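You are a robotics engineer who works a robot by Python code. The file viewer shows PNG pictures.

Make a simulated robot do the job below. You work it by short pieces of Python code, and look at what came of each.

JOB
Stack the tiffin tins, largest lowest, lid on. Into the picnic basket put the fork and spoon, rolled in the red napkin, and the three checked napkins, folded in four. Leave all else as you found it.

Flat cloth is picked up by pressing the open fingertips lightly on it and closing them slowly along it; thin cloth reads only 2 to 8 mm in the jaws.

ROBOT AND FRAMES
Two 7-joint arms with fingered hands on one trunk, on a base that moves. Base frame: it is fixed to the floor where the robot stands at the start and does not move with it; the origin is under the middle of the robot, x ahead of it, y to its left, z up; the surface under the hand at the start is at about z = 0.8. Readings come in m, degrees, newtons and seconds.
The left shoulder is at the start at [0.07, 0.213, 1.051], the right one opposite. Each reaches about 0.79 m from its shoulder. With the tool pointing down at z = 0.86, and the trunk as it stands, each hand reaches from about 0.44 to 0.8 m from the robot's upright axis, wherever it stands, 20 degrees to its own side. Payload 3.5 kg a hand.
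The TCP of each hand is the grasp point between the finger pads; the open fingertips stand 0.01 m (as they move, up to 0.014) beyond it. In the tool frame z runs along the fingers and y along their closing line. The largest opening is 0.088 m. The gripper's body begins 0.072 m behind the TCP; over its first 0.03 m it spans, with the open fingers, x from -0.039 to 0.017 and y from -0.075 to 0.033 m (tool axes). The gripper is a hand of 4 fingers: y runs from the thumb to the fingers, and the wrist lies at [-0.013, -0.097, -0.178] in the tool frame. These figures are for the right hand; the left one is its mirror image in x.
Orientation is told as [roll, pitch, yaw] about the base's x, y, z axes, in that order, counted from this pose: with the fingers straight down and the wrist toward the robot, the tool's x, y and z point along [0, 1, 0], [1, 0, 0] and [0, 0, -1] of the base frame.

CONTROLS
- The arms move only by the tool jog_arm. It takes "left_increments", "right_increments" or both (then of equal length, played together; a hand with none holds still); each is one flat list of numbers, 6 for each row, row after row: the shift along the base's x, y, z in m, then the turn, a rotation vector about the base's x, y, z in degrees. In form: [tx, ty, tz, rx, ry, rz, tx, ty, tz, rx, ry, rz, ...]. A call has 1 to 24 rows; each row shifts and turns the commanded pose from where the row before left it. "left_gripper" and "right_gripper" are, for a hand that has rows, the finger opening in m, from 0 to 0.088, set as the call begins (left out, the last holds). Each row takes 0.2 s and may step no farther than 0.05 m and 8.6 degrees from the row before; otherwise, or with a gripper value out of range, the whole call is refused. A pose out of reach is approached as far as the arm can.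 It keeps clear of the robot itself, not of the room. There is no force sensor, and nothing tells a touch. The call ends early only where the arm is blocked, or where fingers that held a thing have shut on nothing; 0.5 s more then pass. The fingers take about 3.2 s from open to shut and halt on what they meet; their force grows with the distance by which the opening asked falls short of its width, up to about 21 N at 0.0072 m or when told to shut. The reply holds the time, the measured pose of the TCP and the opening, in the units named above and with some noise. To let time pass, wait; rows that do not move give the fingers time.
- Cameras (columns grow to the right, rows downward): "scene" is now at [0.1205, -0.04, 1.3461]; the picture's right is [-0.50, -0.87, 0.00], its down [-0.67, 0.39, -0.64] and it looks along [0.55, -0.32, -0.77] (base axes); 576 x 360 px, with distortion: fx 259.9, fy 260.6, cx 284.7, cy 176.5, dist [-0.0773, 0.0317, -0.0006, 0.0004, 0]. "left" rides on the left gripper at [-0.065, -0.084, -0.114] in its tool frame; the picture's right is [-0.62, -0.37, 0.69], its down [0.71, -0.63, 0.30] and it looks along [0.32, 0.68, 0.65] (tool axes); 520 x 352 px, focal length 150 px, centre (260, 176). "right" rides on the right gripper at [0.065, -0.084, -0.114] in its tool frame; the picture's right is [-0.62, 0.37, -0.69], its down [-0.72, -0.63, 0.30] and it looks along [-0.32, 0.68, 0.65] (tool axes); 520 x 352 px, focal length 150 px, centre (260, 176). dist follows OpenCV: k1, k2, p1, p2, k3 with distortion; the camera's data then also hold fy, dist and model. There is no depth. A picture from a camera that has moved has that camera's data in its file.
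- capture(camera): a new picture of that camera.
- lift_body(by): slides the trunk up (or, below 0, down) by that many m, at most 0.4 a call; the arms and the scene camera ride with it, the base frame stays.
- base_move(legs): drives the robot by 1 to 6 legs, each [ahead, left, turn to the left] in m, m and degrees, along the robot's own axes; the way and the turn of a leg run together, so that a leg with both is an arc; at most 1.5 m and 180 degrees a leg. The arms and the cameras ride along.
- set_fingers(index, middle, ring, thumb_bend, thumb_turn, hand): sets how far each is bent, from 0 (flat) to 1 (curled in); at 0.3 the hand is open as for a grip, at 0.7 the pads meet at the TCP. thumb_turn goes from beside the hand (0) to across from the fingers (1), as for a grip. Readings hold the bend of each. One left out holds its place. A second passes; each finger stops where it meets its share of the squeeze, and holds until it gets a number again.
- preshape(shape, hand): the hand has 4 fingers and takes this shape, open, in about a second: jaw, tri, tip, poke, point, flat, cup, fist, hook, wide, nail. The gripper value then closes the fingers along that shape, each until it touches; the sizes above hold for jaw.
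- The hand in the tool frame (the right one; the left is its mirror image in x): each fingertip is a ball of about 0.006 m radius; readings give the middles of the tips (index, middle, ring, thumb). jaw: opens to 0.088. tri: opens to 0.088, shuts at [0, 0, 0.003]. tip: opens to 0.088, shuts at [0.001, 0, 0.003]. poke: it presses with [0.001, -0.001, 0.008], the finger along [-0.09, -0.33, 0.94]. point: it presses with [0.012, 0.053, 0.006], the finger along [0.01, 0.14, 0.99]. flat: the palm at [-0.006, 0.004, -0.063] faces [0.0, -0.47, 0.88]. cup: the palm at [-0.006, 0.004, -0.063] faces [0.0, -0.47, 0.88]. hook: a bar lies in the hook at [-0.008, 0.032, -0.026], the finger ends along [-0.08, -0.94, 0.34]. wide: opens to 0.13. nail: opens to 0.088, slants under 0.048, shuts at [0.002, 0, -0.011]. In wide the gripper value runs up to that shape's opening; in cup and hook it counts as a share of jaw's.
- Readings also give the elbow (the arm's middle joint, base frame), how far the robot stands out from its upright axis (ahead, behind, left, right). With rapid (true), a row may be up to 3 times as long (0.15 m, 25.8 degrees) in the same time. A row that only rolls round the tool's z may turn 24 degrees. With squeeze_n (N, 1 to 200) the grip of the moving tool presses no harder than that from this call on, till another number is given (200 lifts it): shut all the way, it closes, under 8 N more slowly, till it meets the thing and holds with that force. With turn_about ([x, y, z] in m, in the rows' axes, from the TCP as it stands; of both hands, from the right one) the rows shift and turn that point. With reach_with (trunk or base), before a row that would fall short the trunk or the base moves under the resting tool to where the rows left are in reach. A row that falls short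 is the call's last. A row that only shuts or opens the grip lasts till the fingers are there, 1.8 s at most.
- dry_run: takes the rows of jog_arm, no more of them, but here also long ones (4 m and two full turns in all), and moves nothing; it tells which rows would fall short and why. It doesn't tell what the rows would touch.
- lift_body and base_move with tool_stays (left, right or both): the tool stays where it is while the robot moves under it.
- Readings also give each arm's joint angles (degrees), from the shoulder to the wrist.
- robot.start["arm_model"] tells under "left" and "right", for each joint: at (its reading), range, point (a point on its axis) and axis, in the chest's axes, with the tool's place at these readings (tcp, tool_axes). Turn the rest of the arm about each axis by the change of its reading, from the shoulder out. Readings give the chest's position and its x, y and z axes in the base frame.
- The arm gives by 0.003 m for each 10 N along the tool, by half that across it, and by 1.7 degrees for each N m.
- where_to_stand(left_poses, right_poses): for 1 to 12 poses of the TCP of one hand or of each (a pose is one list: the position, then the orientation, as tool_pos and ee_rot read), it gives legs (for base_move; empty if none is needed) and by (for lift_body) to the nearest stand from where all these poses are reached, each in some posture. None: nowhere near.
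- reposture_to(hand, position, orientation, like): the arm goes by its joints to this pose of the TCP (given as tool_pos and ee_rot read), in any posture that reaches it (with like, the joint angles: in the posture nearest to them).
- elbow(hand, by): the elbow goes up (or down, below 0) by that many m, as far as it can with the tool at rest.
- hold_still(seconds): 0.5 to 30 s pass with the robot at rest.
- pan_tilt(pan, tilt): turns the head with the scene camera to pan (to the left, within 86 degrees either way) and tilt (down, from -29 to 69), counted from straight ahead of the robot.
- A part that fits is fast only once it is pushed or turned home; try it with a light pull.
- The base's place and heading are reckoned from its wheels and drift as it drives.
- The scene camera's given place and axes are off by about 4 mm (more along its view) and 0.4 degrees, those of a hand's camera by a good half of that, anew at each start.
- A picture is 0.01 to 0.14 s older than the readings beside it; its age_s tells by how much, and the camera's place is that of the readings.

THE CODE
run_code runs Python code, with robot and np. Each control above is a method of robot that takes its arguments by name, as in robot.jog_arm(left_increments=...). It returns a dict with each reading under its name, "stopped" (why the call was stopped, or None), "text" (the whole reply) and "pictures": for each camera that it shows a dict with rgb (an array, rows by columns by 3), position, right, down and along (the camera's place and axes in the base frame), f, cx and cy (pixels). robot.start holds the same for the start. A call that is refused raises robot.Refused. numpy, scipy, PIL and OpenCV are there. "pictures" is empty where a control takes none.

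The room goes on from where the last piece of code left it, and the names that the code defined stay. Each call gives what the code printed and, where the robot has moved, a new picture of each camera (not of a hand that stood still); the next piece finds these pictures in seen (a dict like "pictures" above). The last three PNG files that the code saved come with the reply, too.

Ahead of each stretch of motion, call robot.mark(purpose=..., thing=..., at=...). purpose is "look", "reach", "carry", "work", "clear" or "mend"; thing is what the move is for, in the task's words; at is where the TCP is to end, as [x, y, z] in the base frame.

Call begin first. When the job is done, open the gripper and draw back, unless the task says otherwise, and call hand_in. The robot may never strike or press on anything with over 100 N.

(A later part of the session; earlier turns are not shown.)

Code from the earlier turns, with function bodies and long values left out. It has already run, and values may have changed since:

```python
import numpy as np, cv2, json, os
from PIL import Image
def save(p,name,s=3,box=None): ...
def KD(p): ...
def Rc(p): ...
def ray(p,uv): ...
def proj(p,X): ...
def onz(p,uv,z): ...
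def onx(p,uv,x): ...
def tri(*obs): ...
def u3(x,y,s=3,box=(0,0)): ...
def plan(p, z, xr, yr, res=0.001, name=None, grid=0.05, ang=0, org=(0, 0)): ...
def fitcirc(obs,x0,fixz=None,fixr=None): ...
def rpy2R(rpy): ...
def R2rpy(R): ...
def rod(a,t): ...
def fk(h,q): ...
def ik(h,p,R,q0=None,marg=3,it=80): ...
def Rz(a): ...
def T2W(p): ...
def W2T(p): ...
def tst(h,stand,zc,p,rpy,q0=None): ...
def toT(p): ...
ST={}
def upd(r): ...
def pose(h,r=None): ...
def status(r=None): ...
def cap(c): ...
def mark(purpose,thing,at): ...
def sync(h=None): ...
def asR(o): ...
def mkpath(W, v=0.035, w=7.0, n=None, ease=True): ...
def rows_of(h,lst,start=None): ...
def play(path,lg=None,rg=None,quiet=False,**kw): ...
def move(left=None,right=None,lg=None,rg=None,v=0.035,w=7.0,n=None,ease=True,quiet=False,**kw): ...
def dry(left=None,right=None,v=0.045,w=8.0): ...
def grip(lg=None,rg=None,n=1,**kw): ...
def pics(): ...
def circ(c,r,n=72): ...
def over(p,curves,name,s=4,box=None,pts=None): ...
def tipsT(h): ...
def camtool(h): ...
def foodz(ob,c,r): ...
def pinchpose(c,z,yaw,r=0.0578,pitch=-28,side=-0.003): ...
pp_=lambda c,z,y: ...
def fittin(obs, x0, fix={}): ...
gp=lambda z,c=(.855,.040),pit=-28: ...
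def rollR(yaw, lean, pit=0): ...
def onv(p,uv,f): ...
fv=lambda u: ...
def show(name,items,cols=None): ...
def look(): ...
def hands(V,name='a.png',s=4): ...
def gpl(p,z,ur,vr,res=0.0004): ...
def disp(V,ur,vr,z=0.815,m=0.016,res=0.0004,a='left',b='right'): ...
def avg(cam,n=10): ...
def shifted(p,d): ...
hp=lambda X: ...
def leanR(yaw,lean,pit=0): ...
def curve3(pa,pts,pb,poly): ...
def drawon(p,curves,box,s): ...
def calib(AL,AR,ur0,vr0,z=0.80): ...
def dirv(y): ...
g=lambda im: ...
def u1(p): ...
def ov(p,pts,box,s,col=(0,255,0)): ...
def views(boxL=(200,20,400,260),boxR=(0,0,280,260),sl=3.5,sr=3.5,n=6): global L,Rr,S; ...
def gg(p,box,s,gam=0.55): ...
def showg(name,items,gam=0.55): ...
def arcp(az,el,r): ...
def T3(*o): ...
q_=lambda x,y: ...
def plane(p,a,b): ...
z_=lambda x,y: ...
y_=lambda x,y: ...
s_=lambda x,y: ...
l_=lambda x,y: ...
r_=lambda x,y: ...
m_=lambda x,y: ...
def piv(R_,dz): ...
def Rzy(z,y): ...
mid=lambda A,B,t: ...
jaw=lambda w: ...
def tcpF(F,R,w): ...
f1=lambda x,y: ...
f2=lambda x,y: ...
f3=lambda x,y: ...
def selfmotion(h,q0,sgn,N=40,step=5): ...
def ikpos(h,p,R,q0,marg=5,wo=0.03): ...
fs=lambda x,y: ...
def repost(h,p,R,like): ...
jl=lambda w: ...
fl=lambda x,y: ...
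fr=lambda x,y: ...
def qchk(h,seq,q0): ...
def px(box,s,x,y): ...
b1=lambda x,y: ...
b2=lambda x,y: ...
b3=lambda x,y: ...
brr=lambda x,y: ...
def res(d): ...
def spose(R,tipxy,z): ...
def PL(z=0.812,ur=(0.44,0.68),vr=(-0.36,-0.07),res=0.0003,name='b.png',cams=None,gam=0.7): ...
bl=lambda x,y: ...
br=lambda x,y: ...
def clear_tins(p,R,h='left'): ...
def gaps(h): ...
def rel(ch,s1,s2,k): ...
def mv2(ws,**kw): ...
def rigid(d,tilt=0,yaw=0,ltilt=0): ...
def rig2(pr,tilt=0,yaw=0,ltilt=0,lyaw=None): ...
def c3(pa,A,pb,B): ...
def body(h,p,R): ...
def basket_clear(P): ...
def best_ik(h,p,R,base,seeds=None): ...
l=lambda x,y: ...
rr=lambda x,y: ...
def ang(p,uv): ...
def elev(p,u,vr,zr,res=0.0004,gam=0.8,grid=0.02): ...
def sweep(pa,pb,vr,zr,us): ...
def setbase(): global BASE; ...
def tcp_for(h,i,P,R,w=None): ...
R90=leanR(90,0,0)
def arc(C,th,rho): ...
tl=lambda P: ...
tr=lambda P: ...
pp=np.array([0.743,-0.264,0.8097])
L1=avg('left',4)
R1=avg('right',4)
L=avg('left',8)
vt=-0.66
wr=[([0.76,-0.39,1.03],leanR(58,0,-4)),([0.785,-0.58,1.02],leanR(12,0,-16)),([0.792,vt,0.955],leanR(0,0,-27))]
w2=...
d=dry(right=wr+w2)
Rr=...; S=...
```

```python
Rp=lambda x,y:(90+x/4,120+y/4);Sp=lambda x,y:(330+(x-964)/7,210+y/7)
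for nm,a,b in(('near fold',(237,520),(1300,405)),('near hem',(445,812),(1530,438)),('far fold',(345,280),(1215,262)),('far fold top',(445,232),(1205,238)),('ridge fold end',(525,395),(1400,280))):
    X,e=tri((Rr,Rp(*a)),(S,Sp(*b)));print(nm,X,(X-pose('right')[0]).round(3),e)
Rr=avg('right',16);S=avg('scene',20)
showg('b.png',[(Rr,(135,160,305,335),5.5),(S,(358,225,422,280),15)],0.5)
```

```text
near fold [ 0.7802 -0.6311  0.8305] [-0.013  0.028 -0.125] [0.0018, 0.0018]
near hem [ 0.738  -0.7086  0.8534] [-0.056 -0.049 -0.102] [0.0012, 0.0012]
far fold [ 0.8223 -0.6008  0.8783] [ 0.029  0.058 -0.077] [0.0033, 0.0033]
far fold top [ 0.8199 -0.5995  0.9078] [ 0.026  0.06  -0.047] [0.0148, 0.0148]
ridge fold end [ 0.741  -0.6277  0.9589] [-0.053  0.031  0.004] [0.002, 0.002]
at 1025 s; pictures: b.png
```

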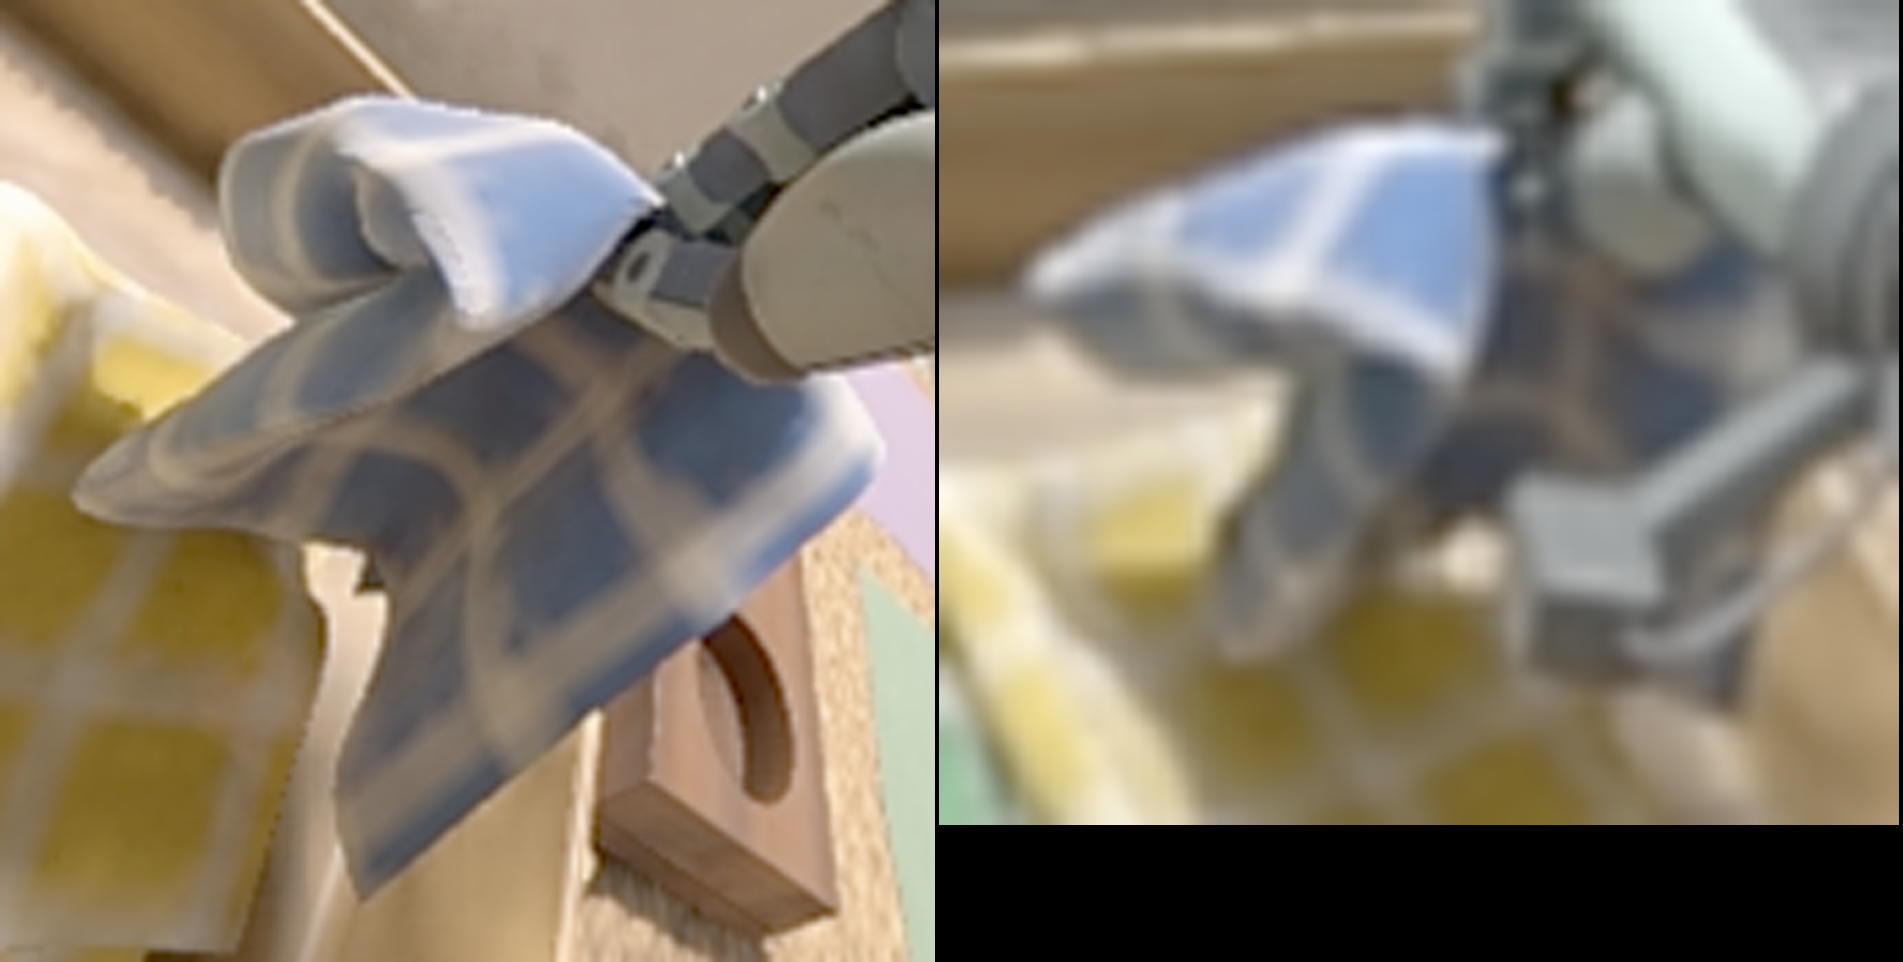

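```python
move(right=[([0.785,-0.648,0.945],leanR(24,0,-20))],v=0.016,w=6)
Rr=avg('right',10);S=avg('scene',12)
showg('b.png',[(Rr,(120,150,310,345),4.8),(S,(350,222,430,292),12)],0.55)
```

```text
right rows 6 at [ 0.7863 -0.6474  0.945 ] [  0.1 -20.   23.9] w 0.0 err [ 1.3  0.6 -0. ] 0.1 t 1026.5
at 1027 s; pictures: scene, right, b.png
```

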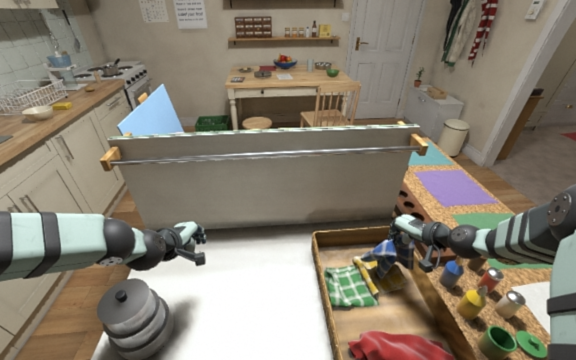

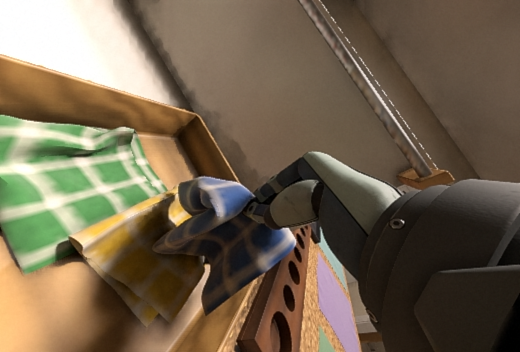

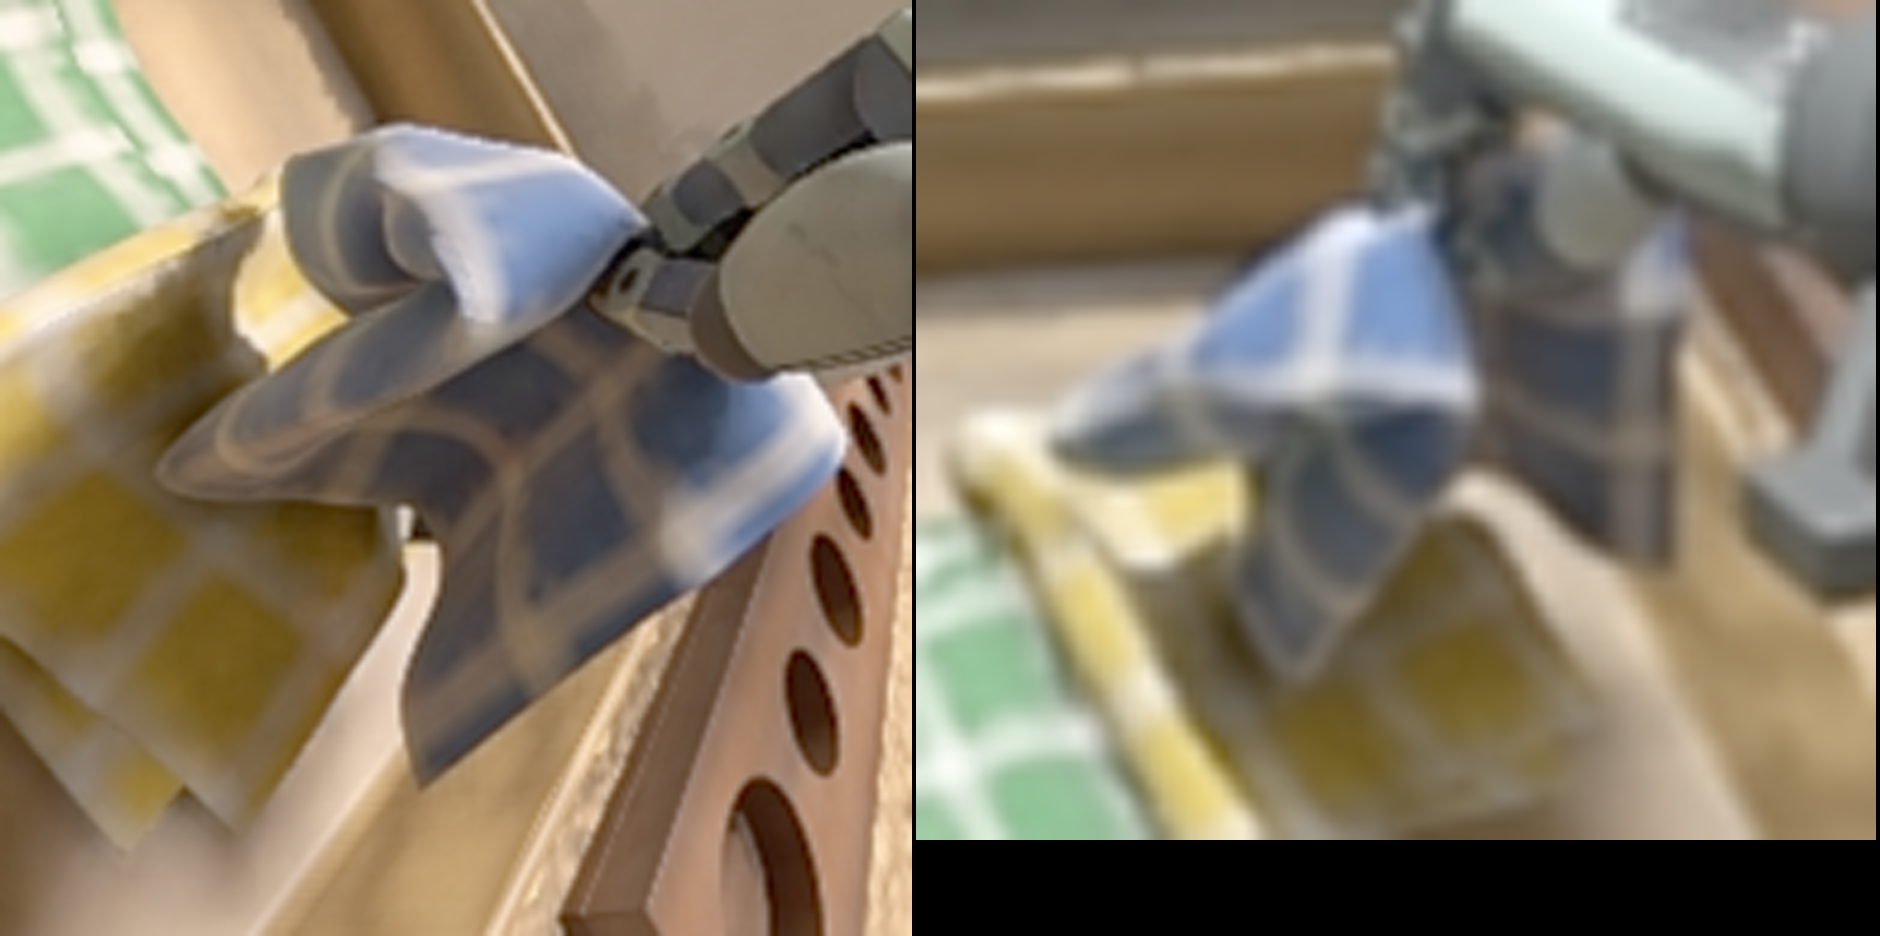

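```python
move(right=[([0.758,-0.646,0.925],leanR(24,0,-22)),([0.72,-0.648,0.902],leanR(17,0,-24))],v=0.015,w=5)
Rr=avg('right',10);S=avg('scene',12)
showg('b.png',[(Rr,(120,150,310,345),4.8),(S,(350,235,430,305),12)],0.55)
```

```text
right rows 7 at [ 0.7212 -0.6478  0.9023] [  0.2 -24.   16.8] w 0.0 err [1.2 0.2 0.3] 0.2 t 1029.0
at 1029 s; pictures: scene, right, b.png
```

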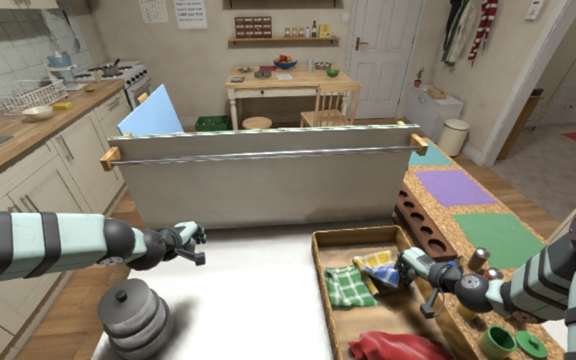

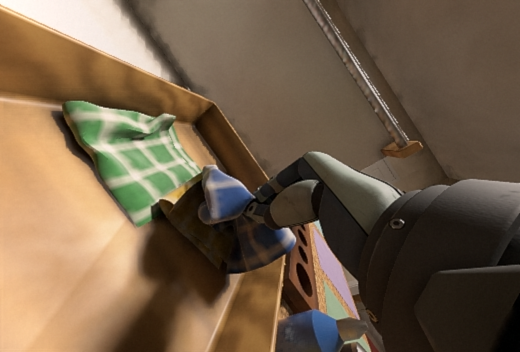

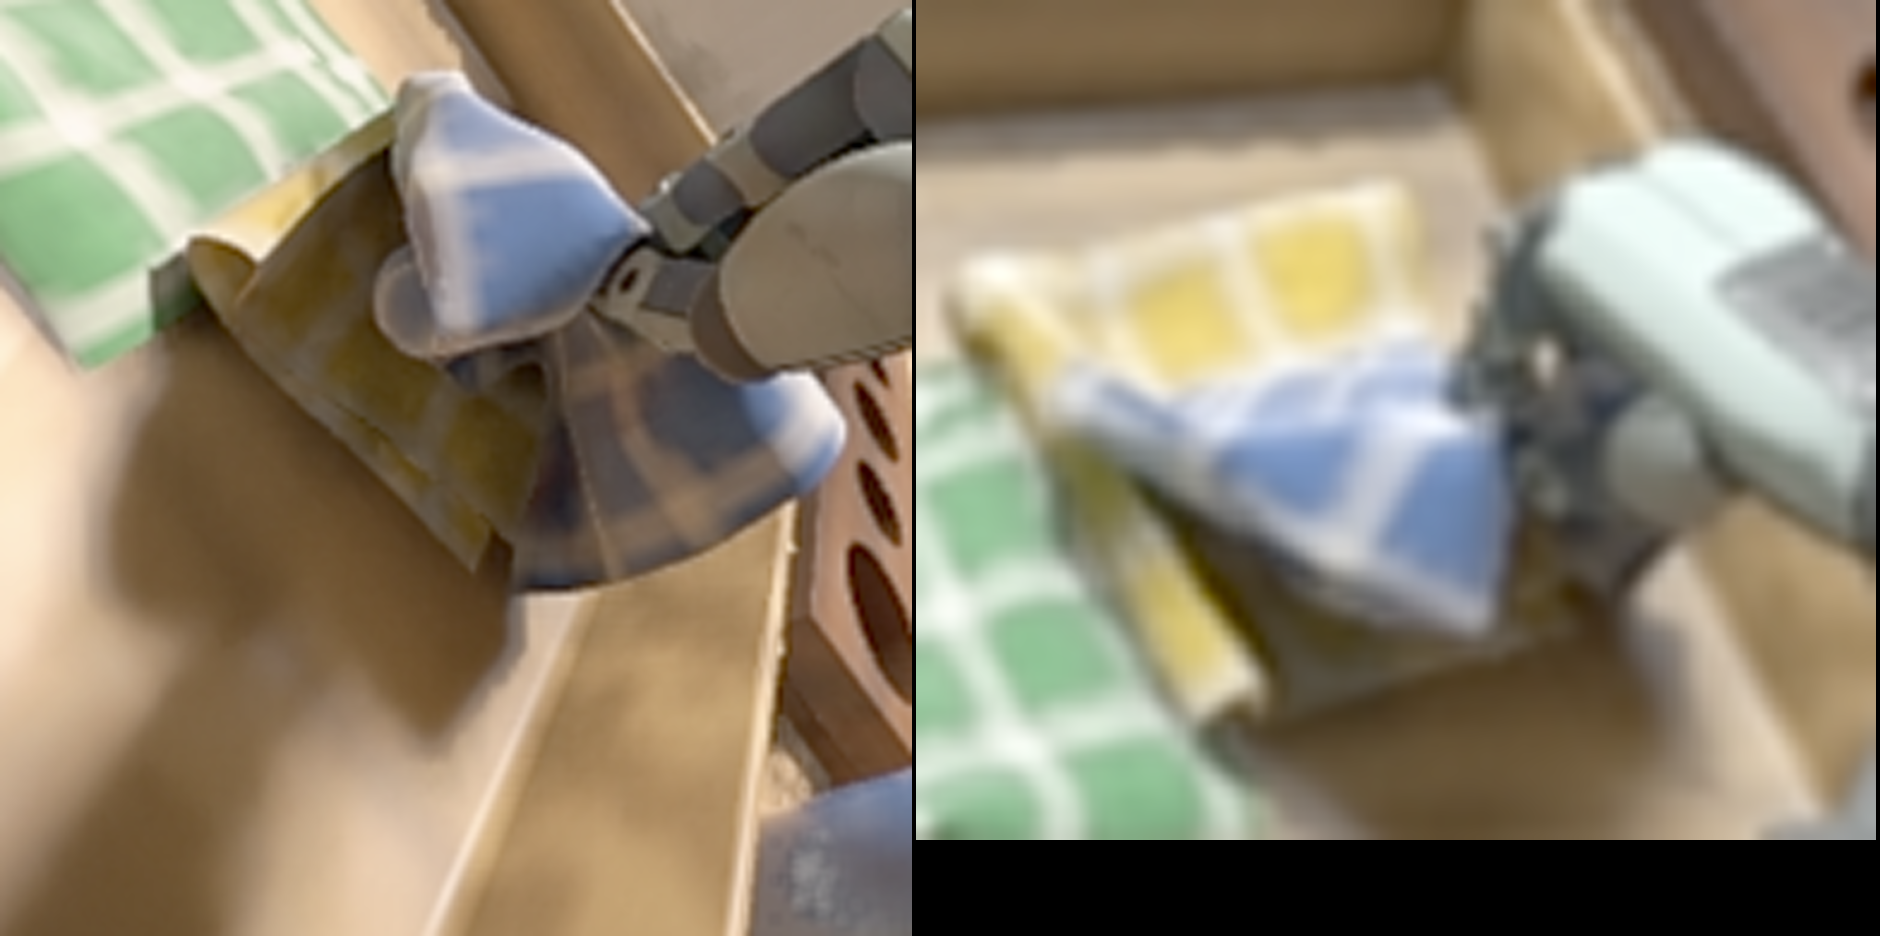

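```python
w3=[([0.688,-0.652,0.88],leanR(6,0,-21)),([0.662,-0.656,0.856],leanR(-4,0,-15))]
qchk('right',w3,ST['right_joint angles'])
move(right=w3,v=0.013,w=5)
Rr=avg('right',10);S=avg('scene',12)
showg('b.png',[(Rr,(130,130,310,315),5),(S,(350,245,430,320),12)],0.55)
```

```text
[124.  35. -23. 117. -50.  35. -63.] 0.0002 [ 0.48 -0.7   1.28]
[124.  32. -20. 122. -38.  44. -50.] 0.0001 [ 0.49 -0.68  1.28]
right rows 7 at [ 0.6633 -0.6557  0.857 ] [  0.1 -15.   -4.2] w 0.0 err [1.3 0.3 1. ] 0.2 t 1030.9
at 1031 s; pictures: scene, right, b.png
```

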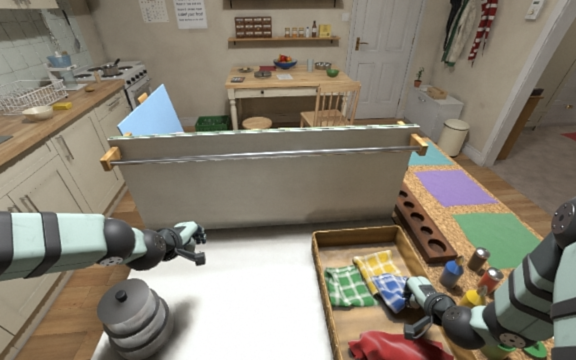

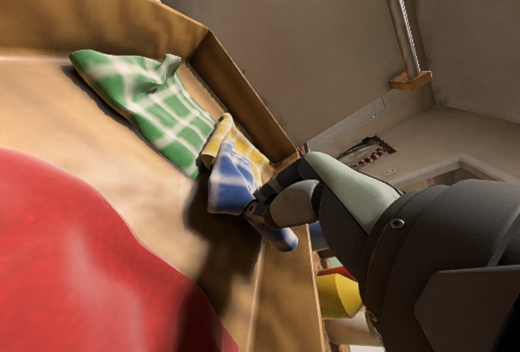

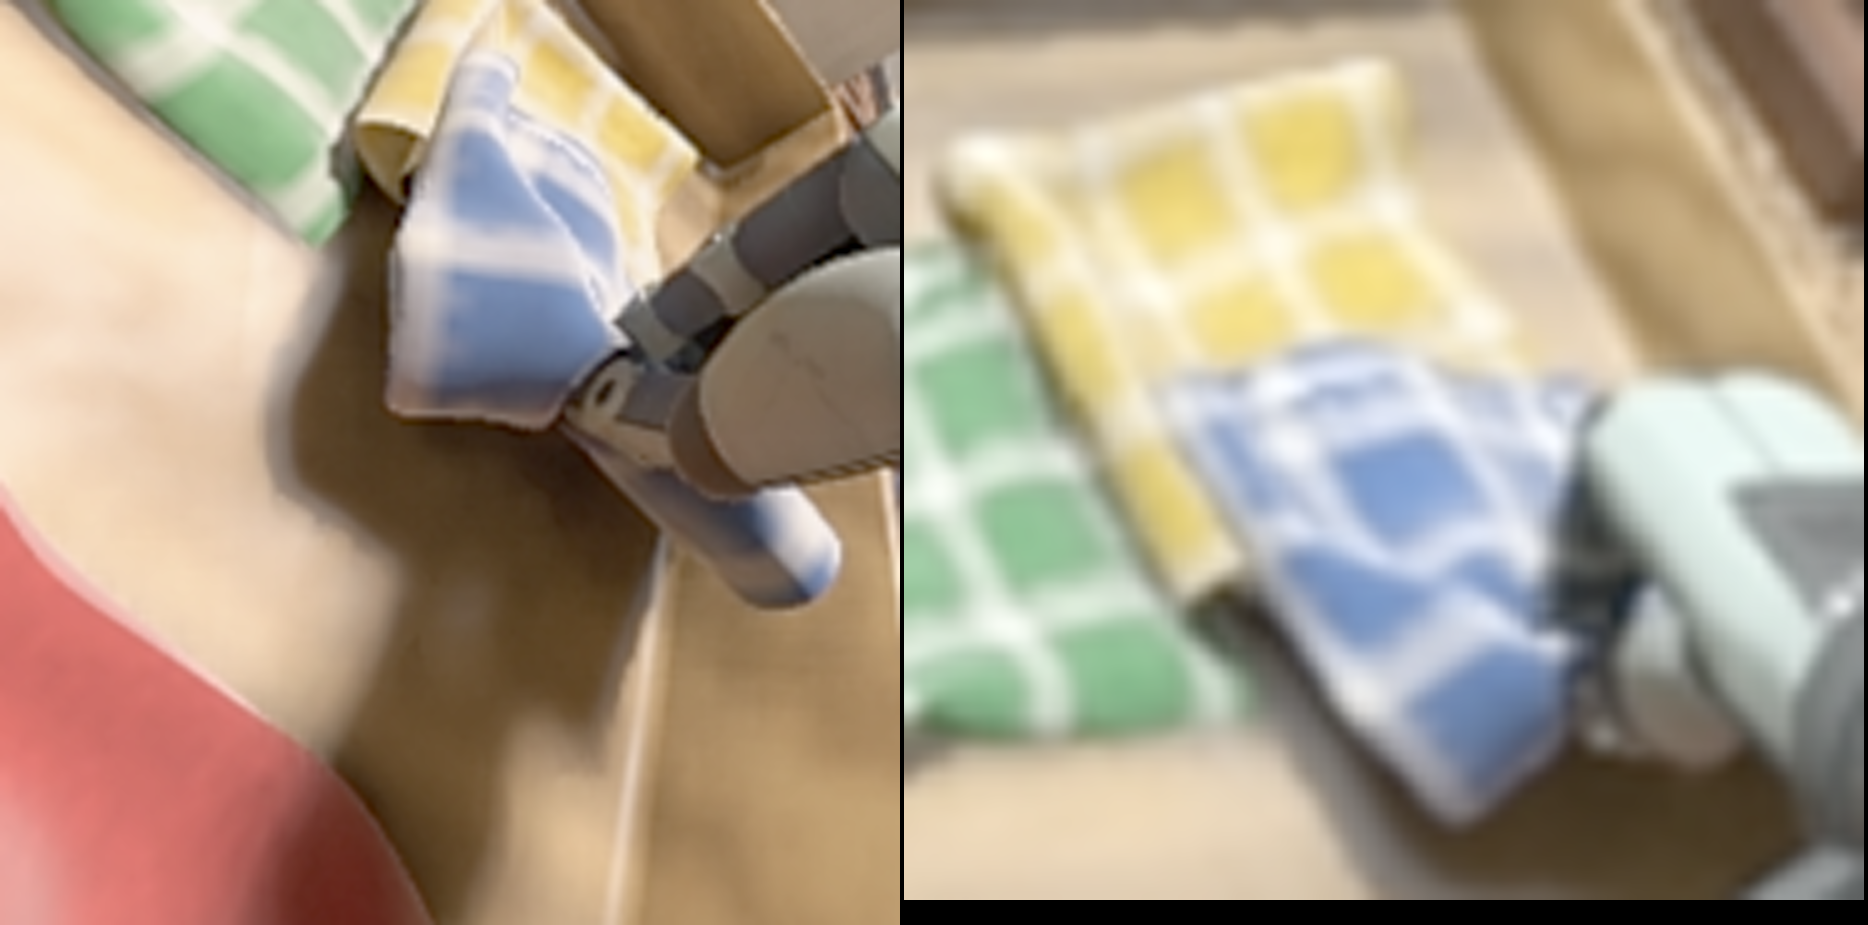

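```python
move(right=[([0.646,-0.656,0.834],leanR(-6,0,-11))],v=0.01,w=4)
R1=avg('right',6)
mark('clear','blue checked napkin',[0.66,-0.64,0.95])
move(right=[([0.644,-0.656,0.836],None)],rg=0.028,n=4,ease=False)
Rr=avg('right',10);S=avg('scene',12)
showg('b.png',[(R1,(150,120,320,310),3.6),(Rr,(150,120,320,310),3.6),(S,(355,255,435,335),8.5)],0.55)
```

```text
right rows 4 at [ 0.6467 -0.6557  0.8342] [  0.3 -10.8  -6.2] w 0.0 err [0.7 0.3 0.2] 0.4 t 1031.9
right rows 4 at [ 0.645  -0.6548  0.8366] [  0.2 -10.8  -6.2] w 0.028 err [1.  1.2 0.6] 0.3 t 1033.8
at 1034 s; pictures: scene, right, b.png
```

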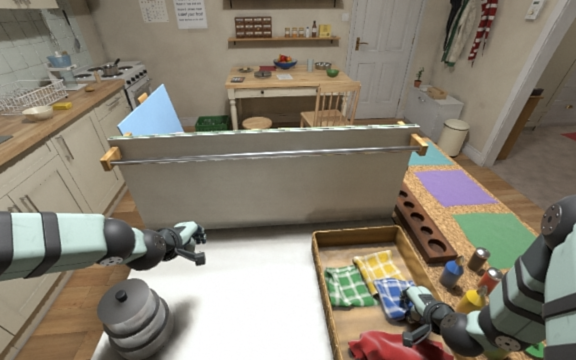

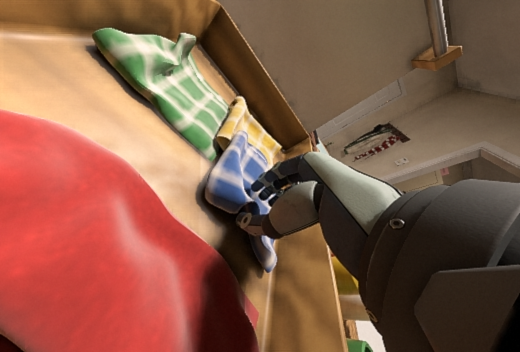

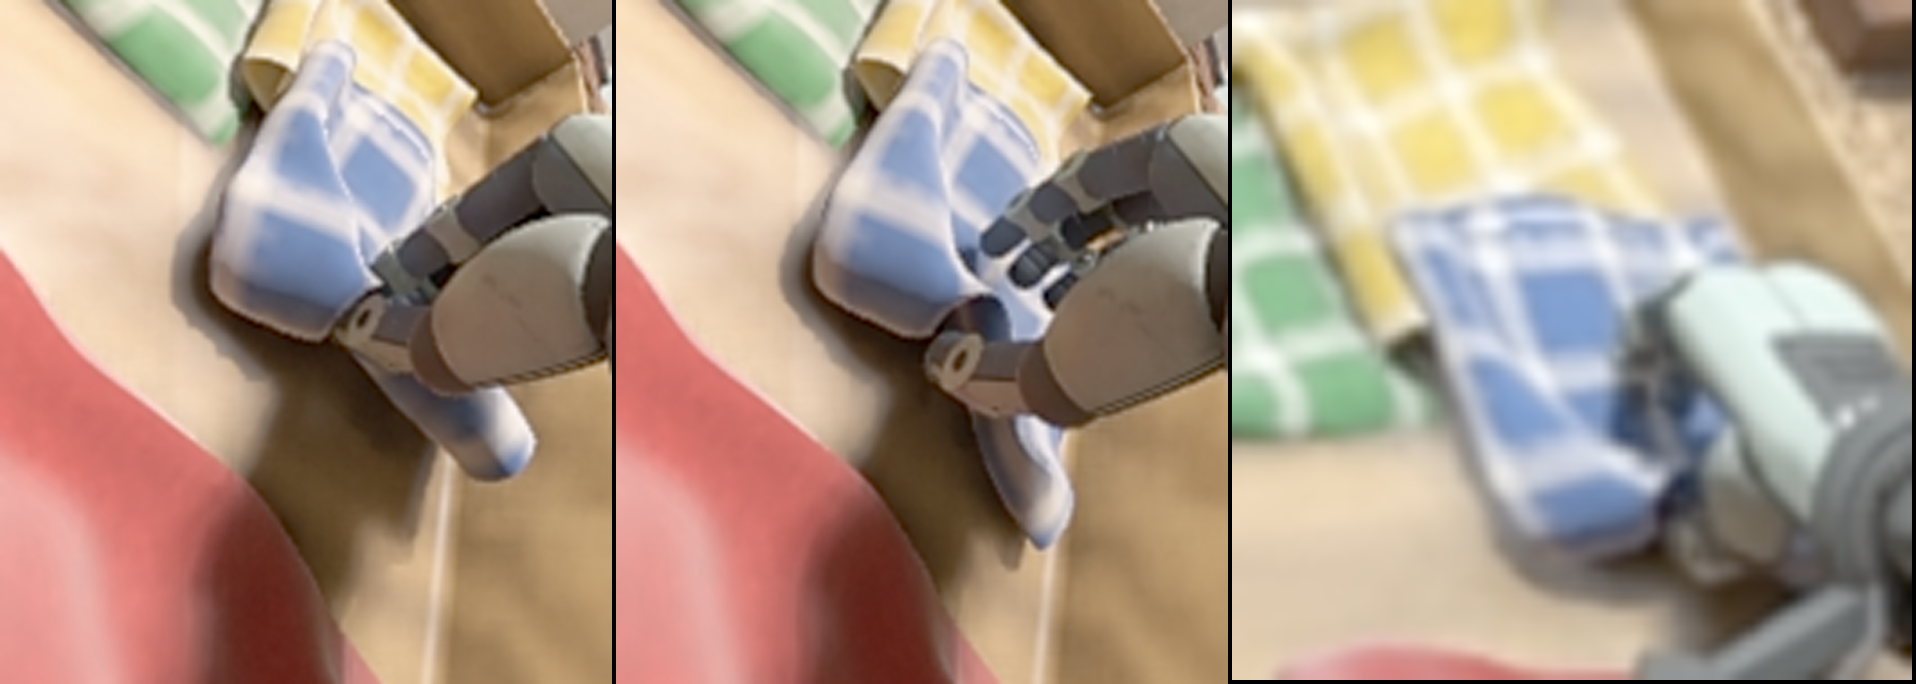

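```python
w5=[([0.634,-0.656,0.848],leanR(-6,0,-6)),([0.638,-0.655,0.89],leanR(-4,0,0)),([0.68,-0.65,0.95],leanR(0,0,8))]
qchk('right',w5,ST['right_joint angles'])
move(right=w5,v=0.02,w=6)
Rr=avg('right',14);S=avg('scene',16)
showg('b.png',[(Rr,(60,60,290,290),4),(S,(315,235,435,345),8)],0.6)
ims=[plan(u1(p),0.815,(0.56,0.90),(-0.76,-0.44),0.00036,grid=0.04) for p in(S,Rr)]
Image.fromarray(np.hstack(ims)).save('a.png')
```

```text
[127.  28. -21. 124. -26.  39. -38.] 0.0001 [ 0.49 -0.67  1.3 ]
[137.  21. -24. 125. -19.  24. -30.] 0.0 [ 0.47 -0.64  1.35]
[144.  13. -22. 113. -15.  -1. -21.] 0.0001 [ 0.46 -0.6   1.38]
right rows 8 at [ 0.681  -0.6493  0.9497] [ 0.3  8.1 -0.1] w 0.028 err [ 1.   0.7 -0.3] 0.3 t 1036.6
at 1037 s; pictures: scene, right, b.png, a.png
```

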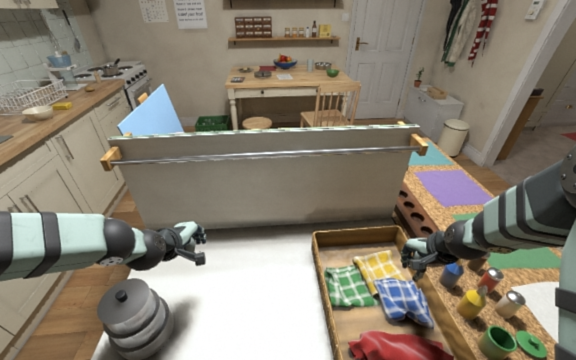

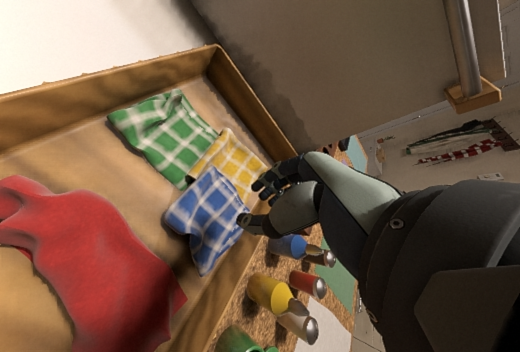

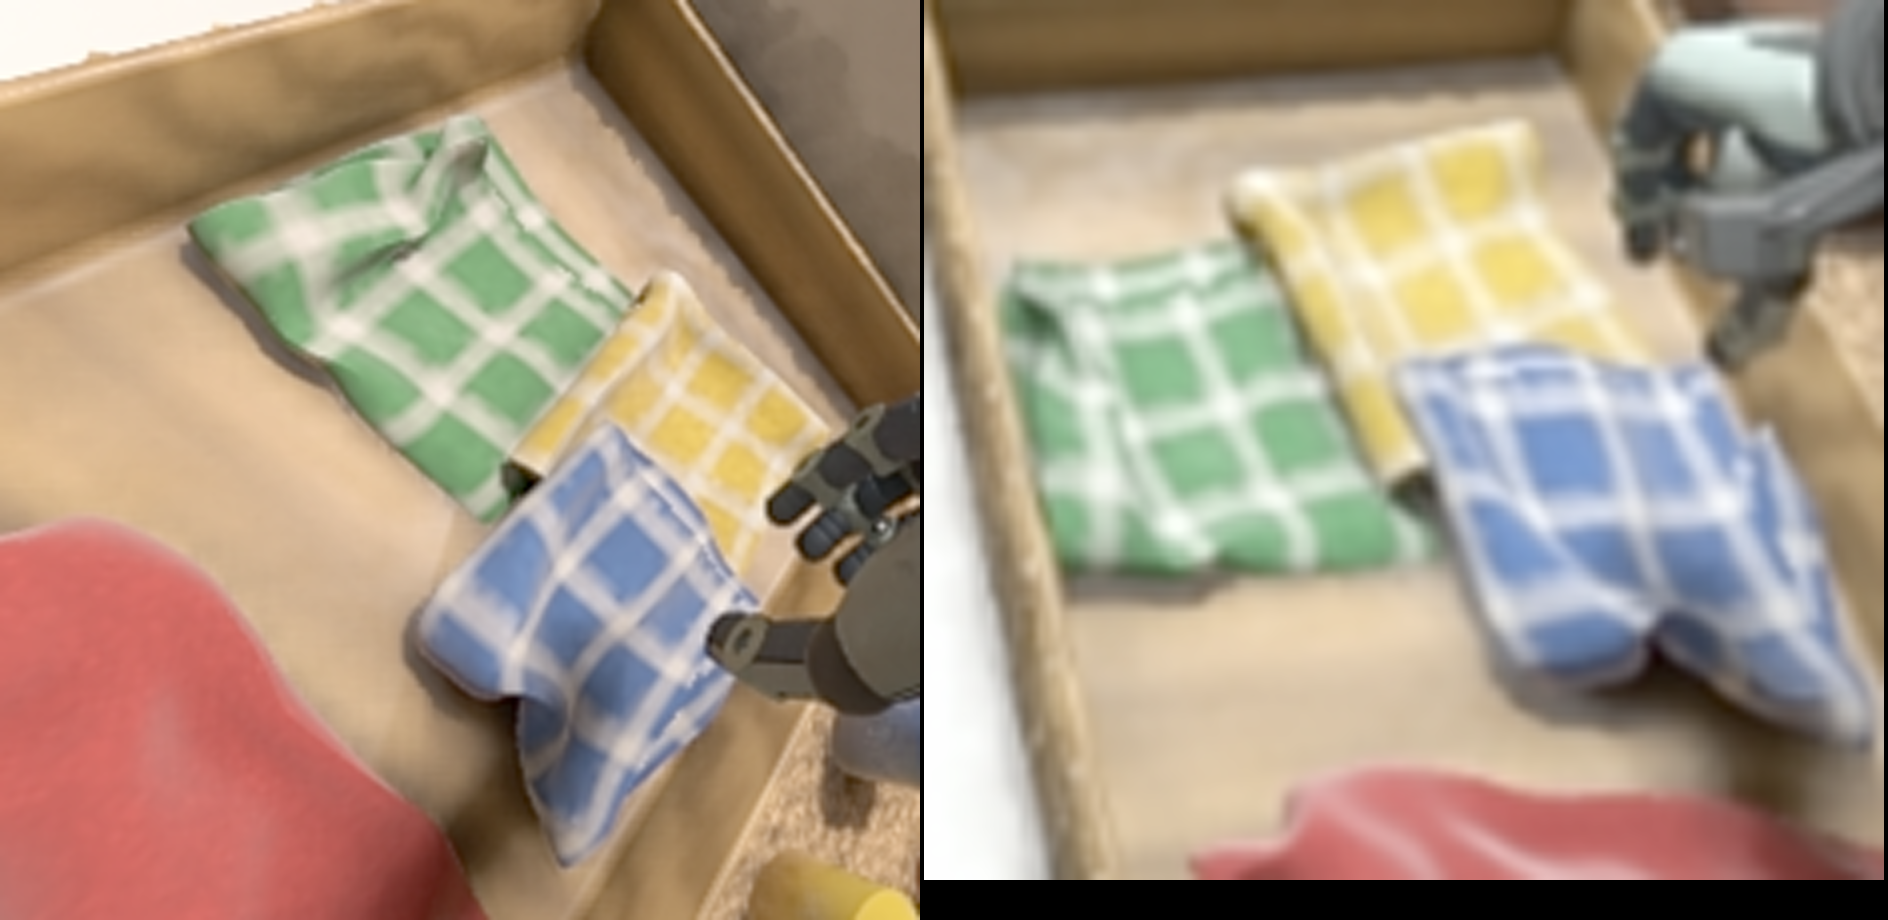

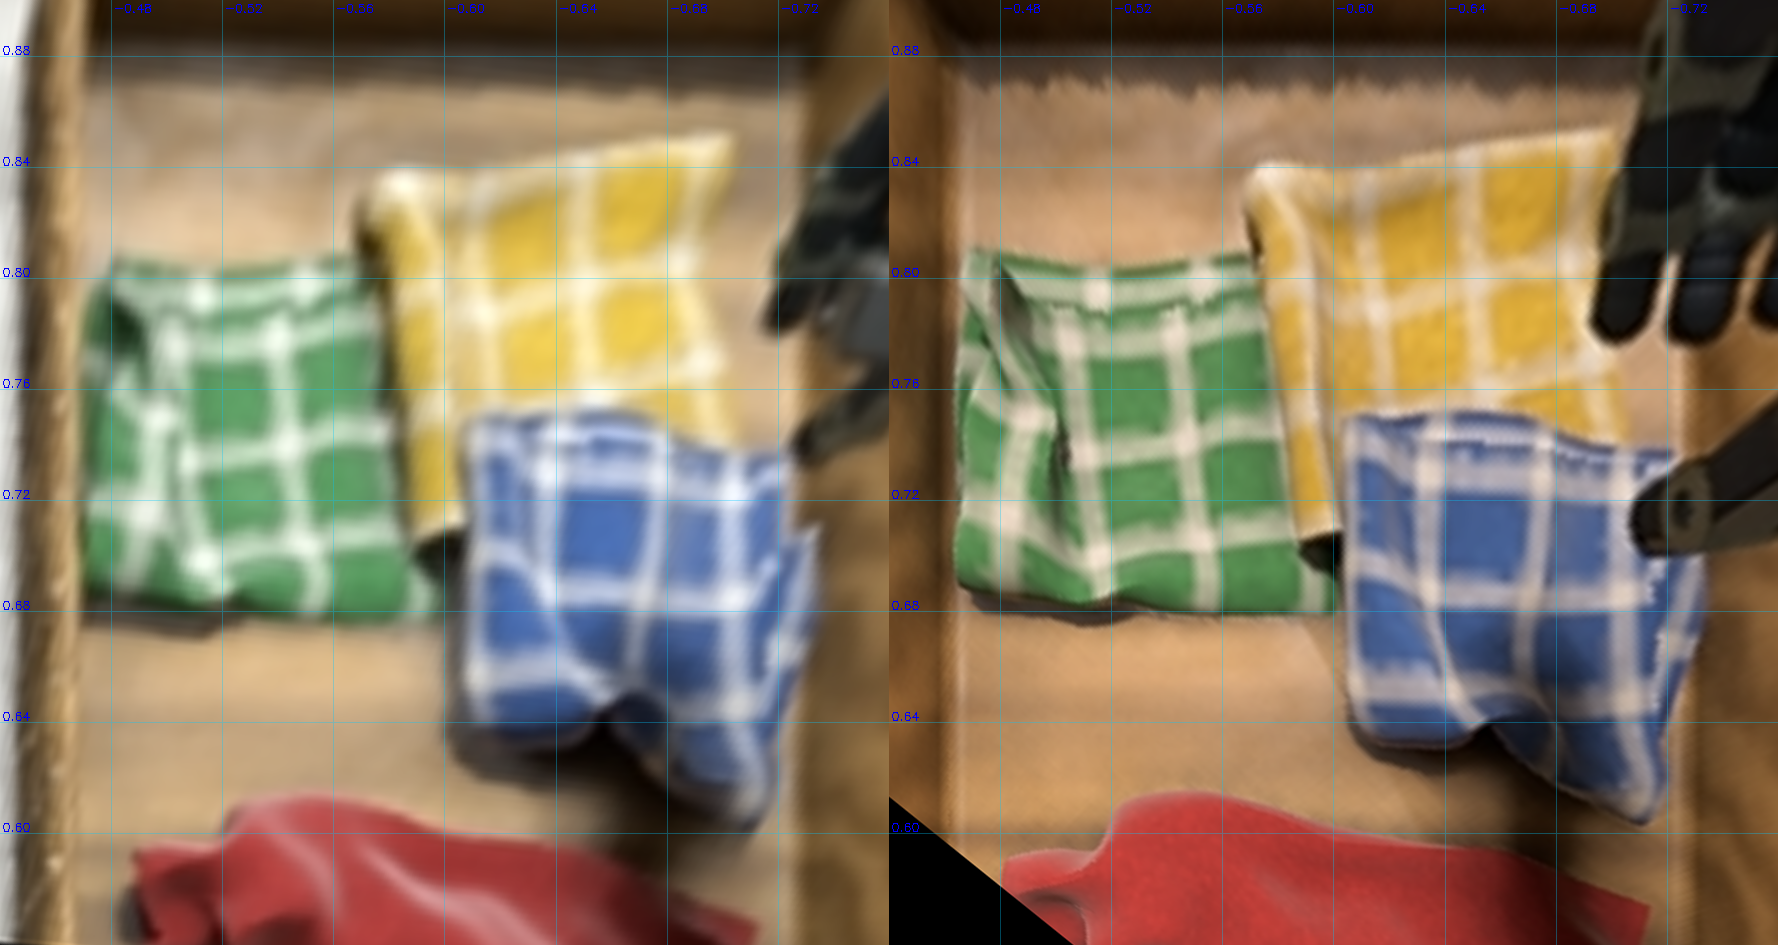

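```python
def hmap(pa,pb,ur,vr,zs,res=0.001,win=11):
    best=None
    sc=[]
    for z in zs:
        a=plan(pa,z,ur,vr,res,grid=0).astype('f4');b=plan(pb,z,ur,vr,res,grid=0).astype('f4')
        a=a[...,0]+0.5*a[...,1];b=b[...,0]+0.5*b[...,1]
        b=cv2.GaussianBlur(b,(0,0),1.2)
        f=lambda x:cv2.GaussianBlur(x,(0,0),win/2.)
        ma,mb=f(a),f(b);va=f(a*a)-ma*ma;vb=f(b*b)-mb*mb
        sc.append((f(a*b)-ma*mb)/np.sqrt(np.maximum(va*vb,1e-3)))
    sc=np.array(sc);return zs[sc.argmax(0)],sc.max(0)
Rp=lambda x,y:(60+x/4,60+y/4);Sp=lambda x,y:(315+(x-924)/8,235+y/8)
for nm,a,b in(('blue nearL',(425,630),(1535,670)),('blue dent',(520,695),(1655,630)),('blue nearR',(568,865),(1860,742)),('blue farL',(612,425),(1400,370)),('blue stripe x',(568,577),(1545,515)),('yel farL',(668,275),(1250,178)),('yel near edge',(520,465),(1400,472)),('green nearR',(488,522),(1435,562)),('green curl',(470,125),(1020,270)),('green x',(445,397),(1290,500)),('green nearL',(192,222),(1050,572))):
    X,e=tri((Rr,Rp(*a)),(S,Sp(*b)));print(nm,X,e)
Rr=avg('right',24)
showg('b.png',[(Rr,(95,75,275,290),7)],0.6)
```

```text
blue nearL [ 0.6368 -0.6146  0.8151] [0.0016, 0.0016]
blue dent [ 0.638  -0.6531  0.8282] [0.0006, 0.0006]
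blue nearR [ 0.6045 -0.7145  0.8091] [0.0018, 0.0018]
blue farL [ 0.7428 -0.6076  0.8233] [0.002, 0.002]
blue stripe x [ 0.6835 -0.6387  0.8197] [0.0002, 0.0002]
yel farL [ 0.8175 -0.574   0.8365] [0.0004, 0.0004]
yel near edge [ 0.7027 -0.5933  0.8235] [0.0003, 0.0003]
green nearR [ 0.6832 -0.6029  0.7994] [0.0014, 0.0014]
green curl [ 0.7909 -0.4792  0.8318] [0.0007, 0.0007]
green x [ 0.7044 -0.5558  0.813 ] [0.002, 0.002]
green nearL [ 0.6881 -0.467   0.8154] [0.0033, 0.0033]
at 1037 s; pictures: b.png
```

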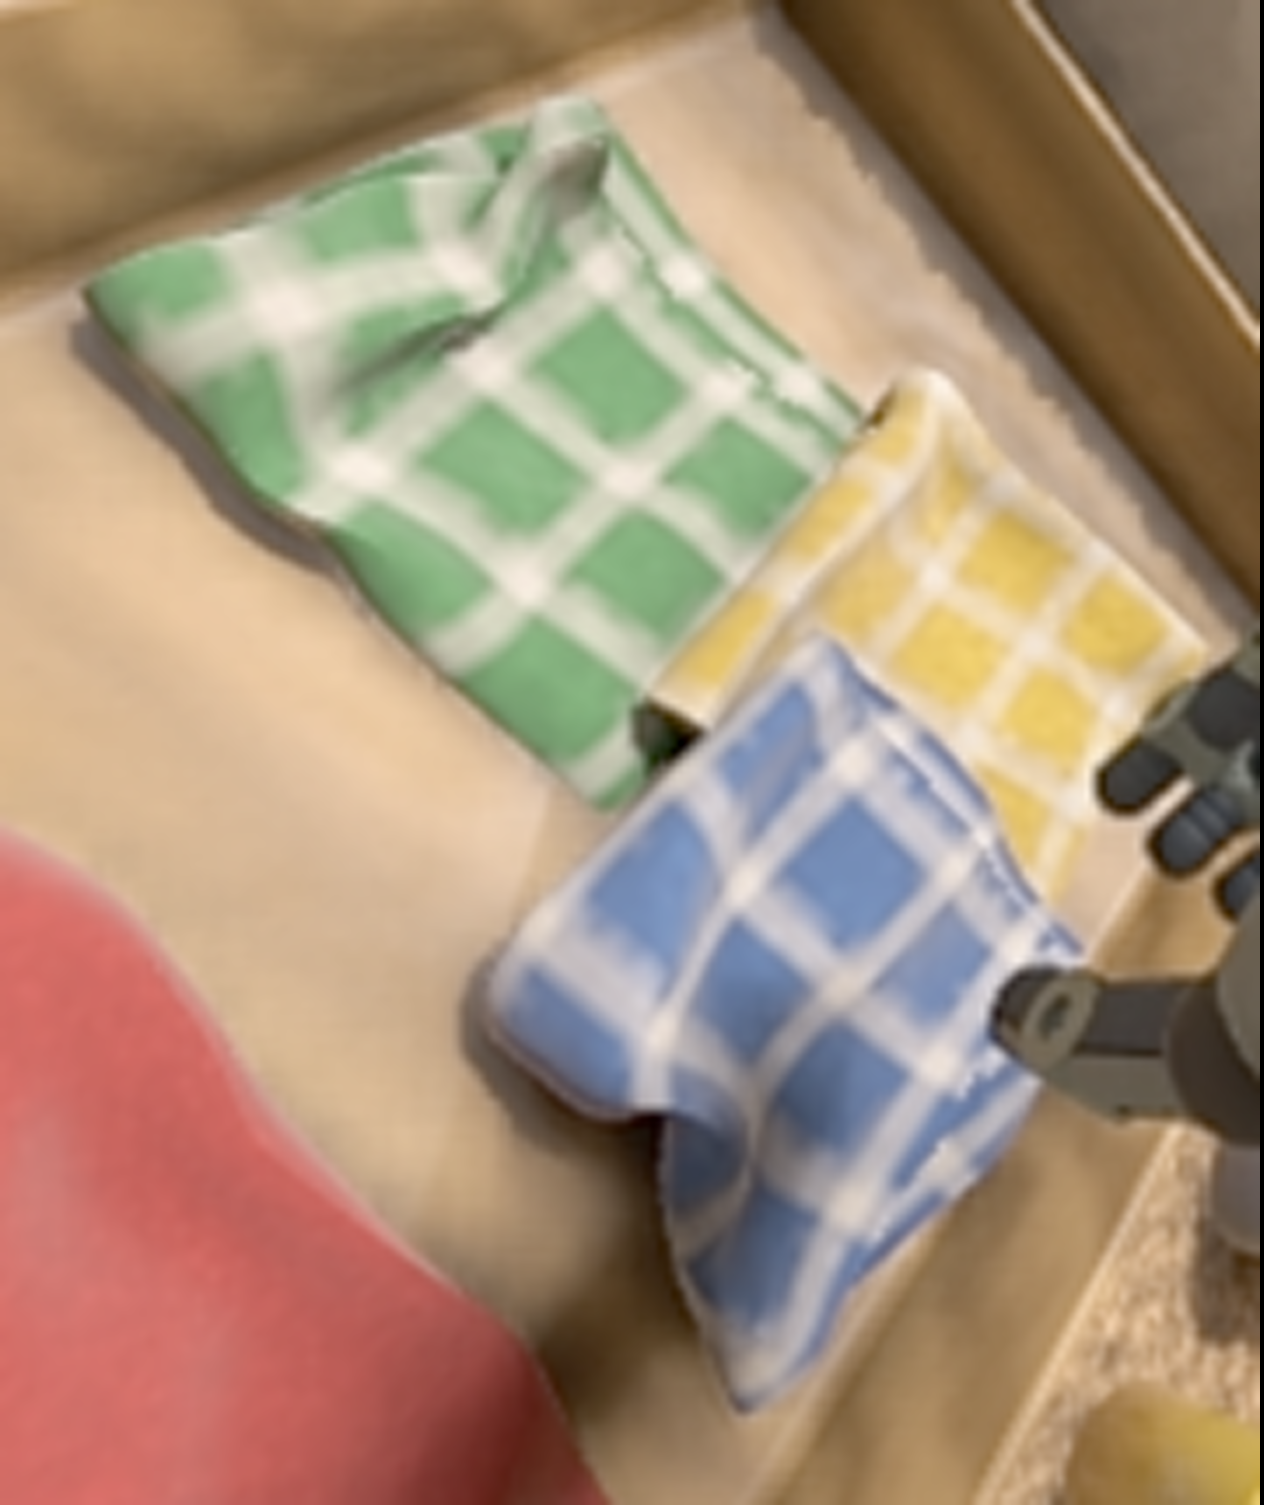

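```python
wl=[([0.74,-0.15,1.07],leanR(-8,10,-6))];wr=[([0.63,-0.60,1.06],leanR(5,-6,8))]
qchk('left',wl,ST['left_joint angles']);qchk('right',wr,ST['right_joint angles'])
print(clear_tins(np.array(wl[0][0]),wl[0][1]))
d=dry(left=wl,right=wr)
if 'every row' in d['text']:
    mark('clear','picnic basket',wr[0][0])
    move(left=wl,right=wr,lg=0.08,rg=0.08,v=0.02)
    L=avg('left',10);Rr=avg('right',14);S=avg('scene',14)
    showg('a.png',[(S,None,3)],0.8)
    showg('b.png',[(Rr,(0,60,300,352),3.2),(L,(180,150,480,352),3.2)],0.7)
    status()
```

```text
[149.  31.  29. 114.  25.   0. -17.] 0.0 [0.42 0.05 1.38]
[167.   8. -25. 124. -19. -17. -20.] 0.0001 [ 0.36 -0.57  1.45]
[0.171 0.194 0.229 0.245]
every row is in reach
left fingertips at the last pose, as now bent (base frame): [[0.721, -0.29, 1.07], [0.725, -0.276, 1.068], [0.729, -0.263, 1.068], [0.682, -0.272, 1.066]]
right fingertips at the last pose, as now bent (base frame): [[0.534, -0.698, 1.055], [0.533, -0.712, 1.054], [0.533, -0.726, 1.054], [0.494, -0.7, 1.061]]
left rows 8 at [ 0.7401 -0.149   1.0697] [-10.1  -6.1  -6.8] w 0.0808 err [ 0.1  1.  -0.3] 0.2 t 1038.7
right rows 8 at [ 0.6309 -0.6001  1.0601] [6.2 8.  5.9] w 0.0812 err [ 0.9 -0.1  0.1] 0.2 t 1038.7
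t 1038.7 stopped None base [ 0.2012 -0.3063] -0.3 zc 1.168
  left [ 0.7401 -0.149   1.0697] [-10.1  -6.1  -6.8] w 0.0808 jaw q [150.0, 31.6, 29.5, 114.7, 25.5, 1.1, -16.9] elb [0.42 0.05 1.38]
  right [ 0.6309 -0.6001  1.0601] [6.2 8.  5.9] w 0.0812 jaw q [167.4, 7.6, -25.1, 124.1, -19.1, -17.7, -20.4] elb [ 0.36 -0.57  1.45]
at 1039 s; pictures: scene, right, left, a.png, b.png
```

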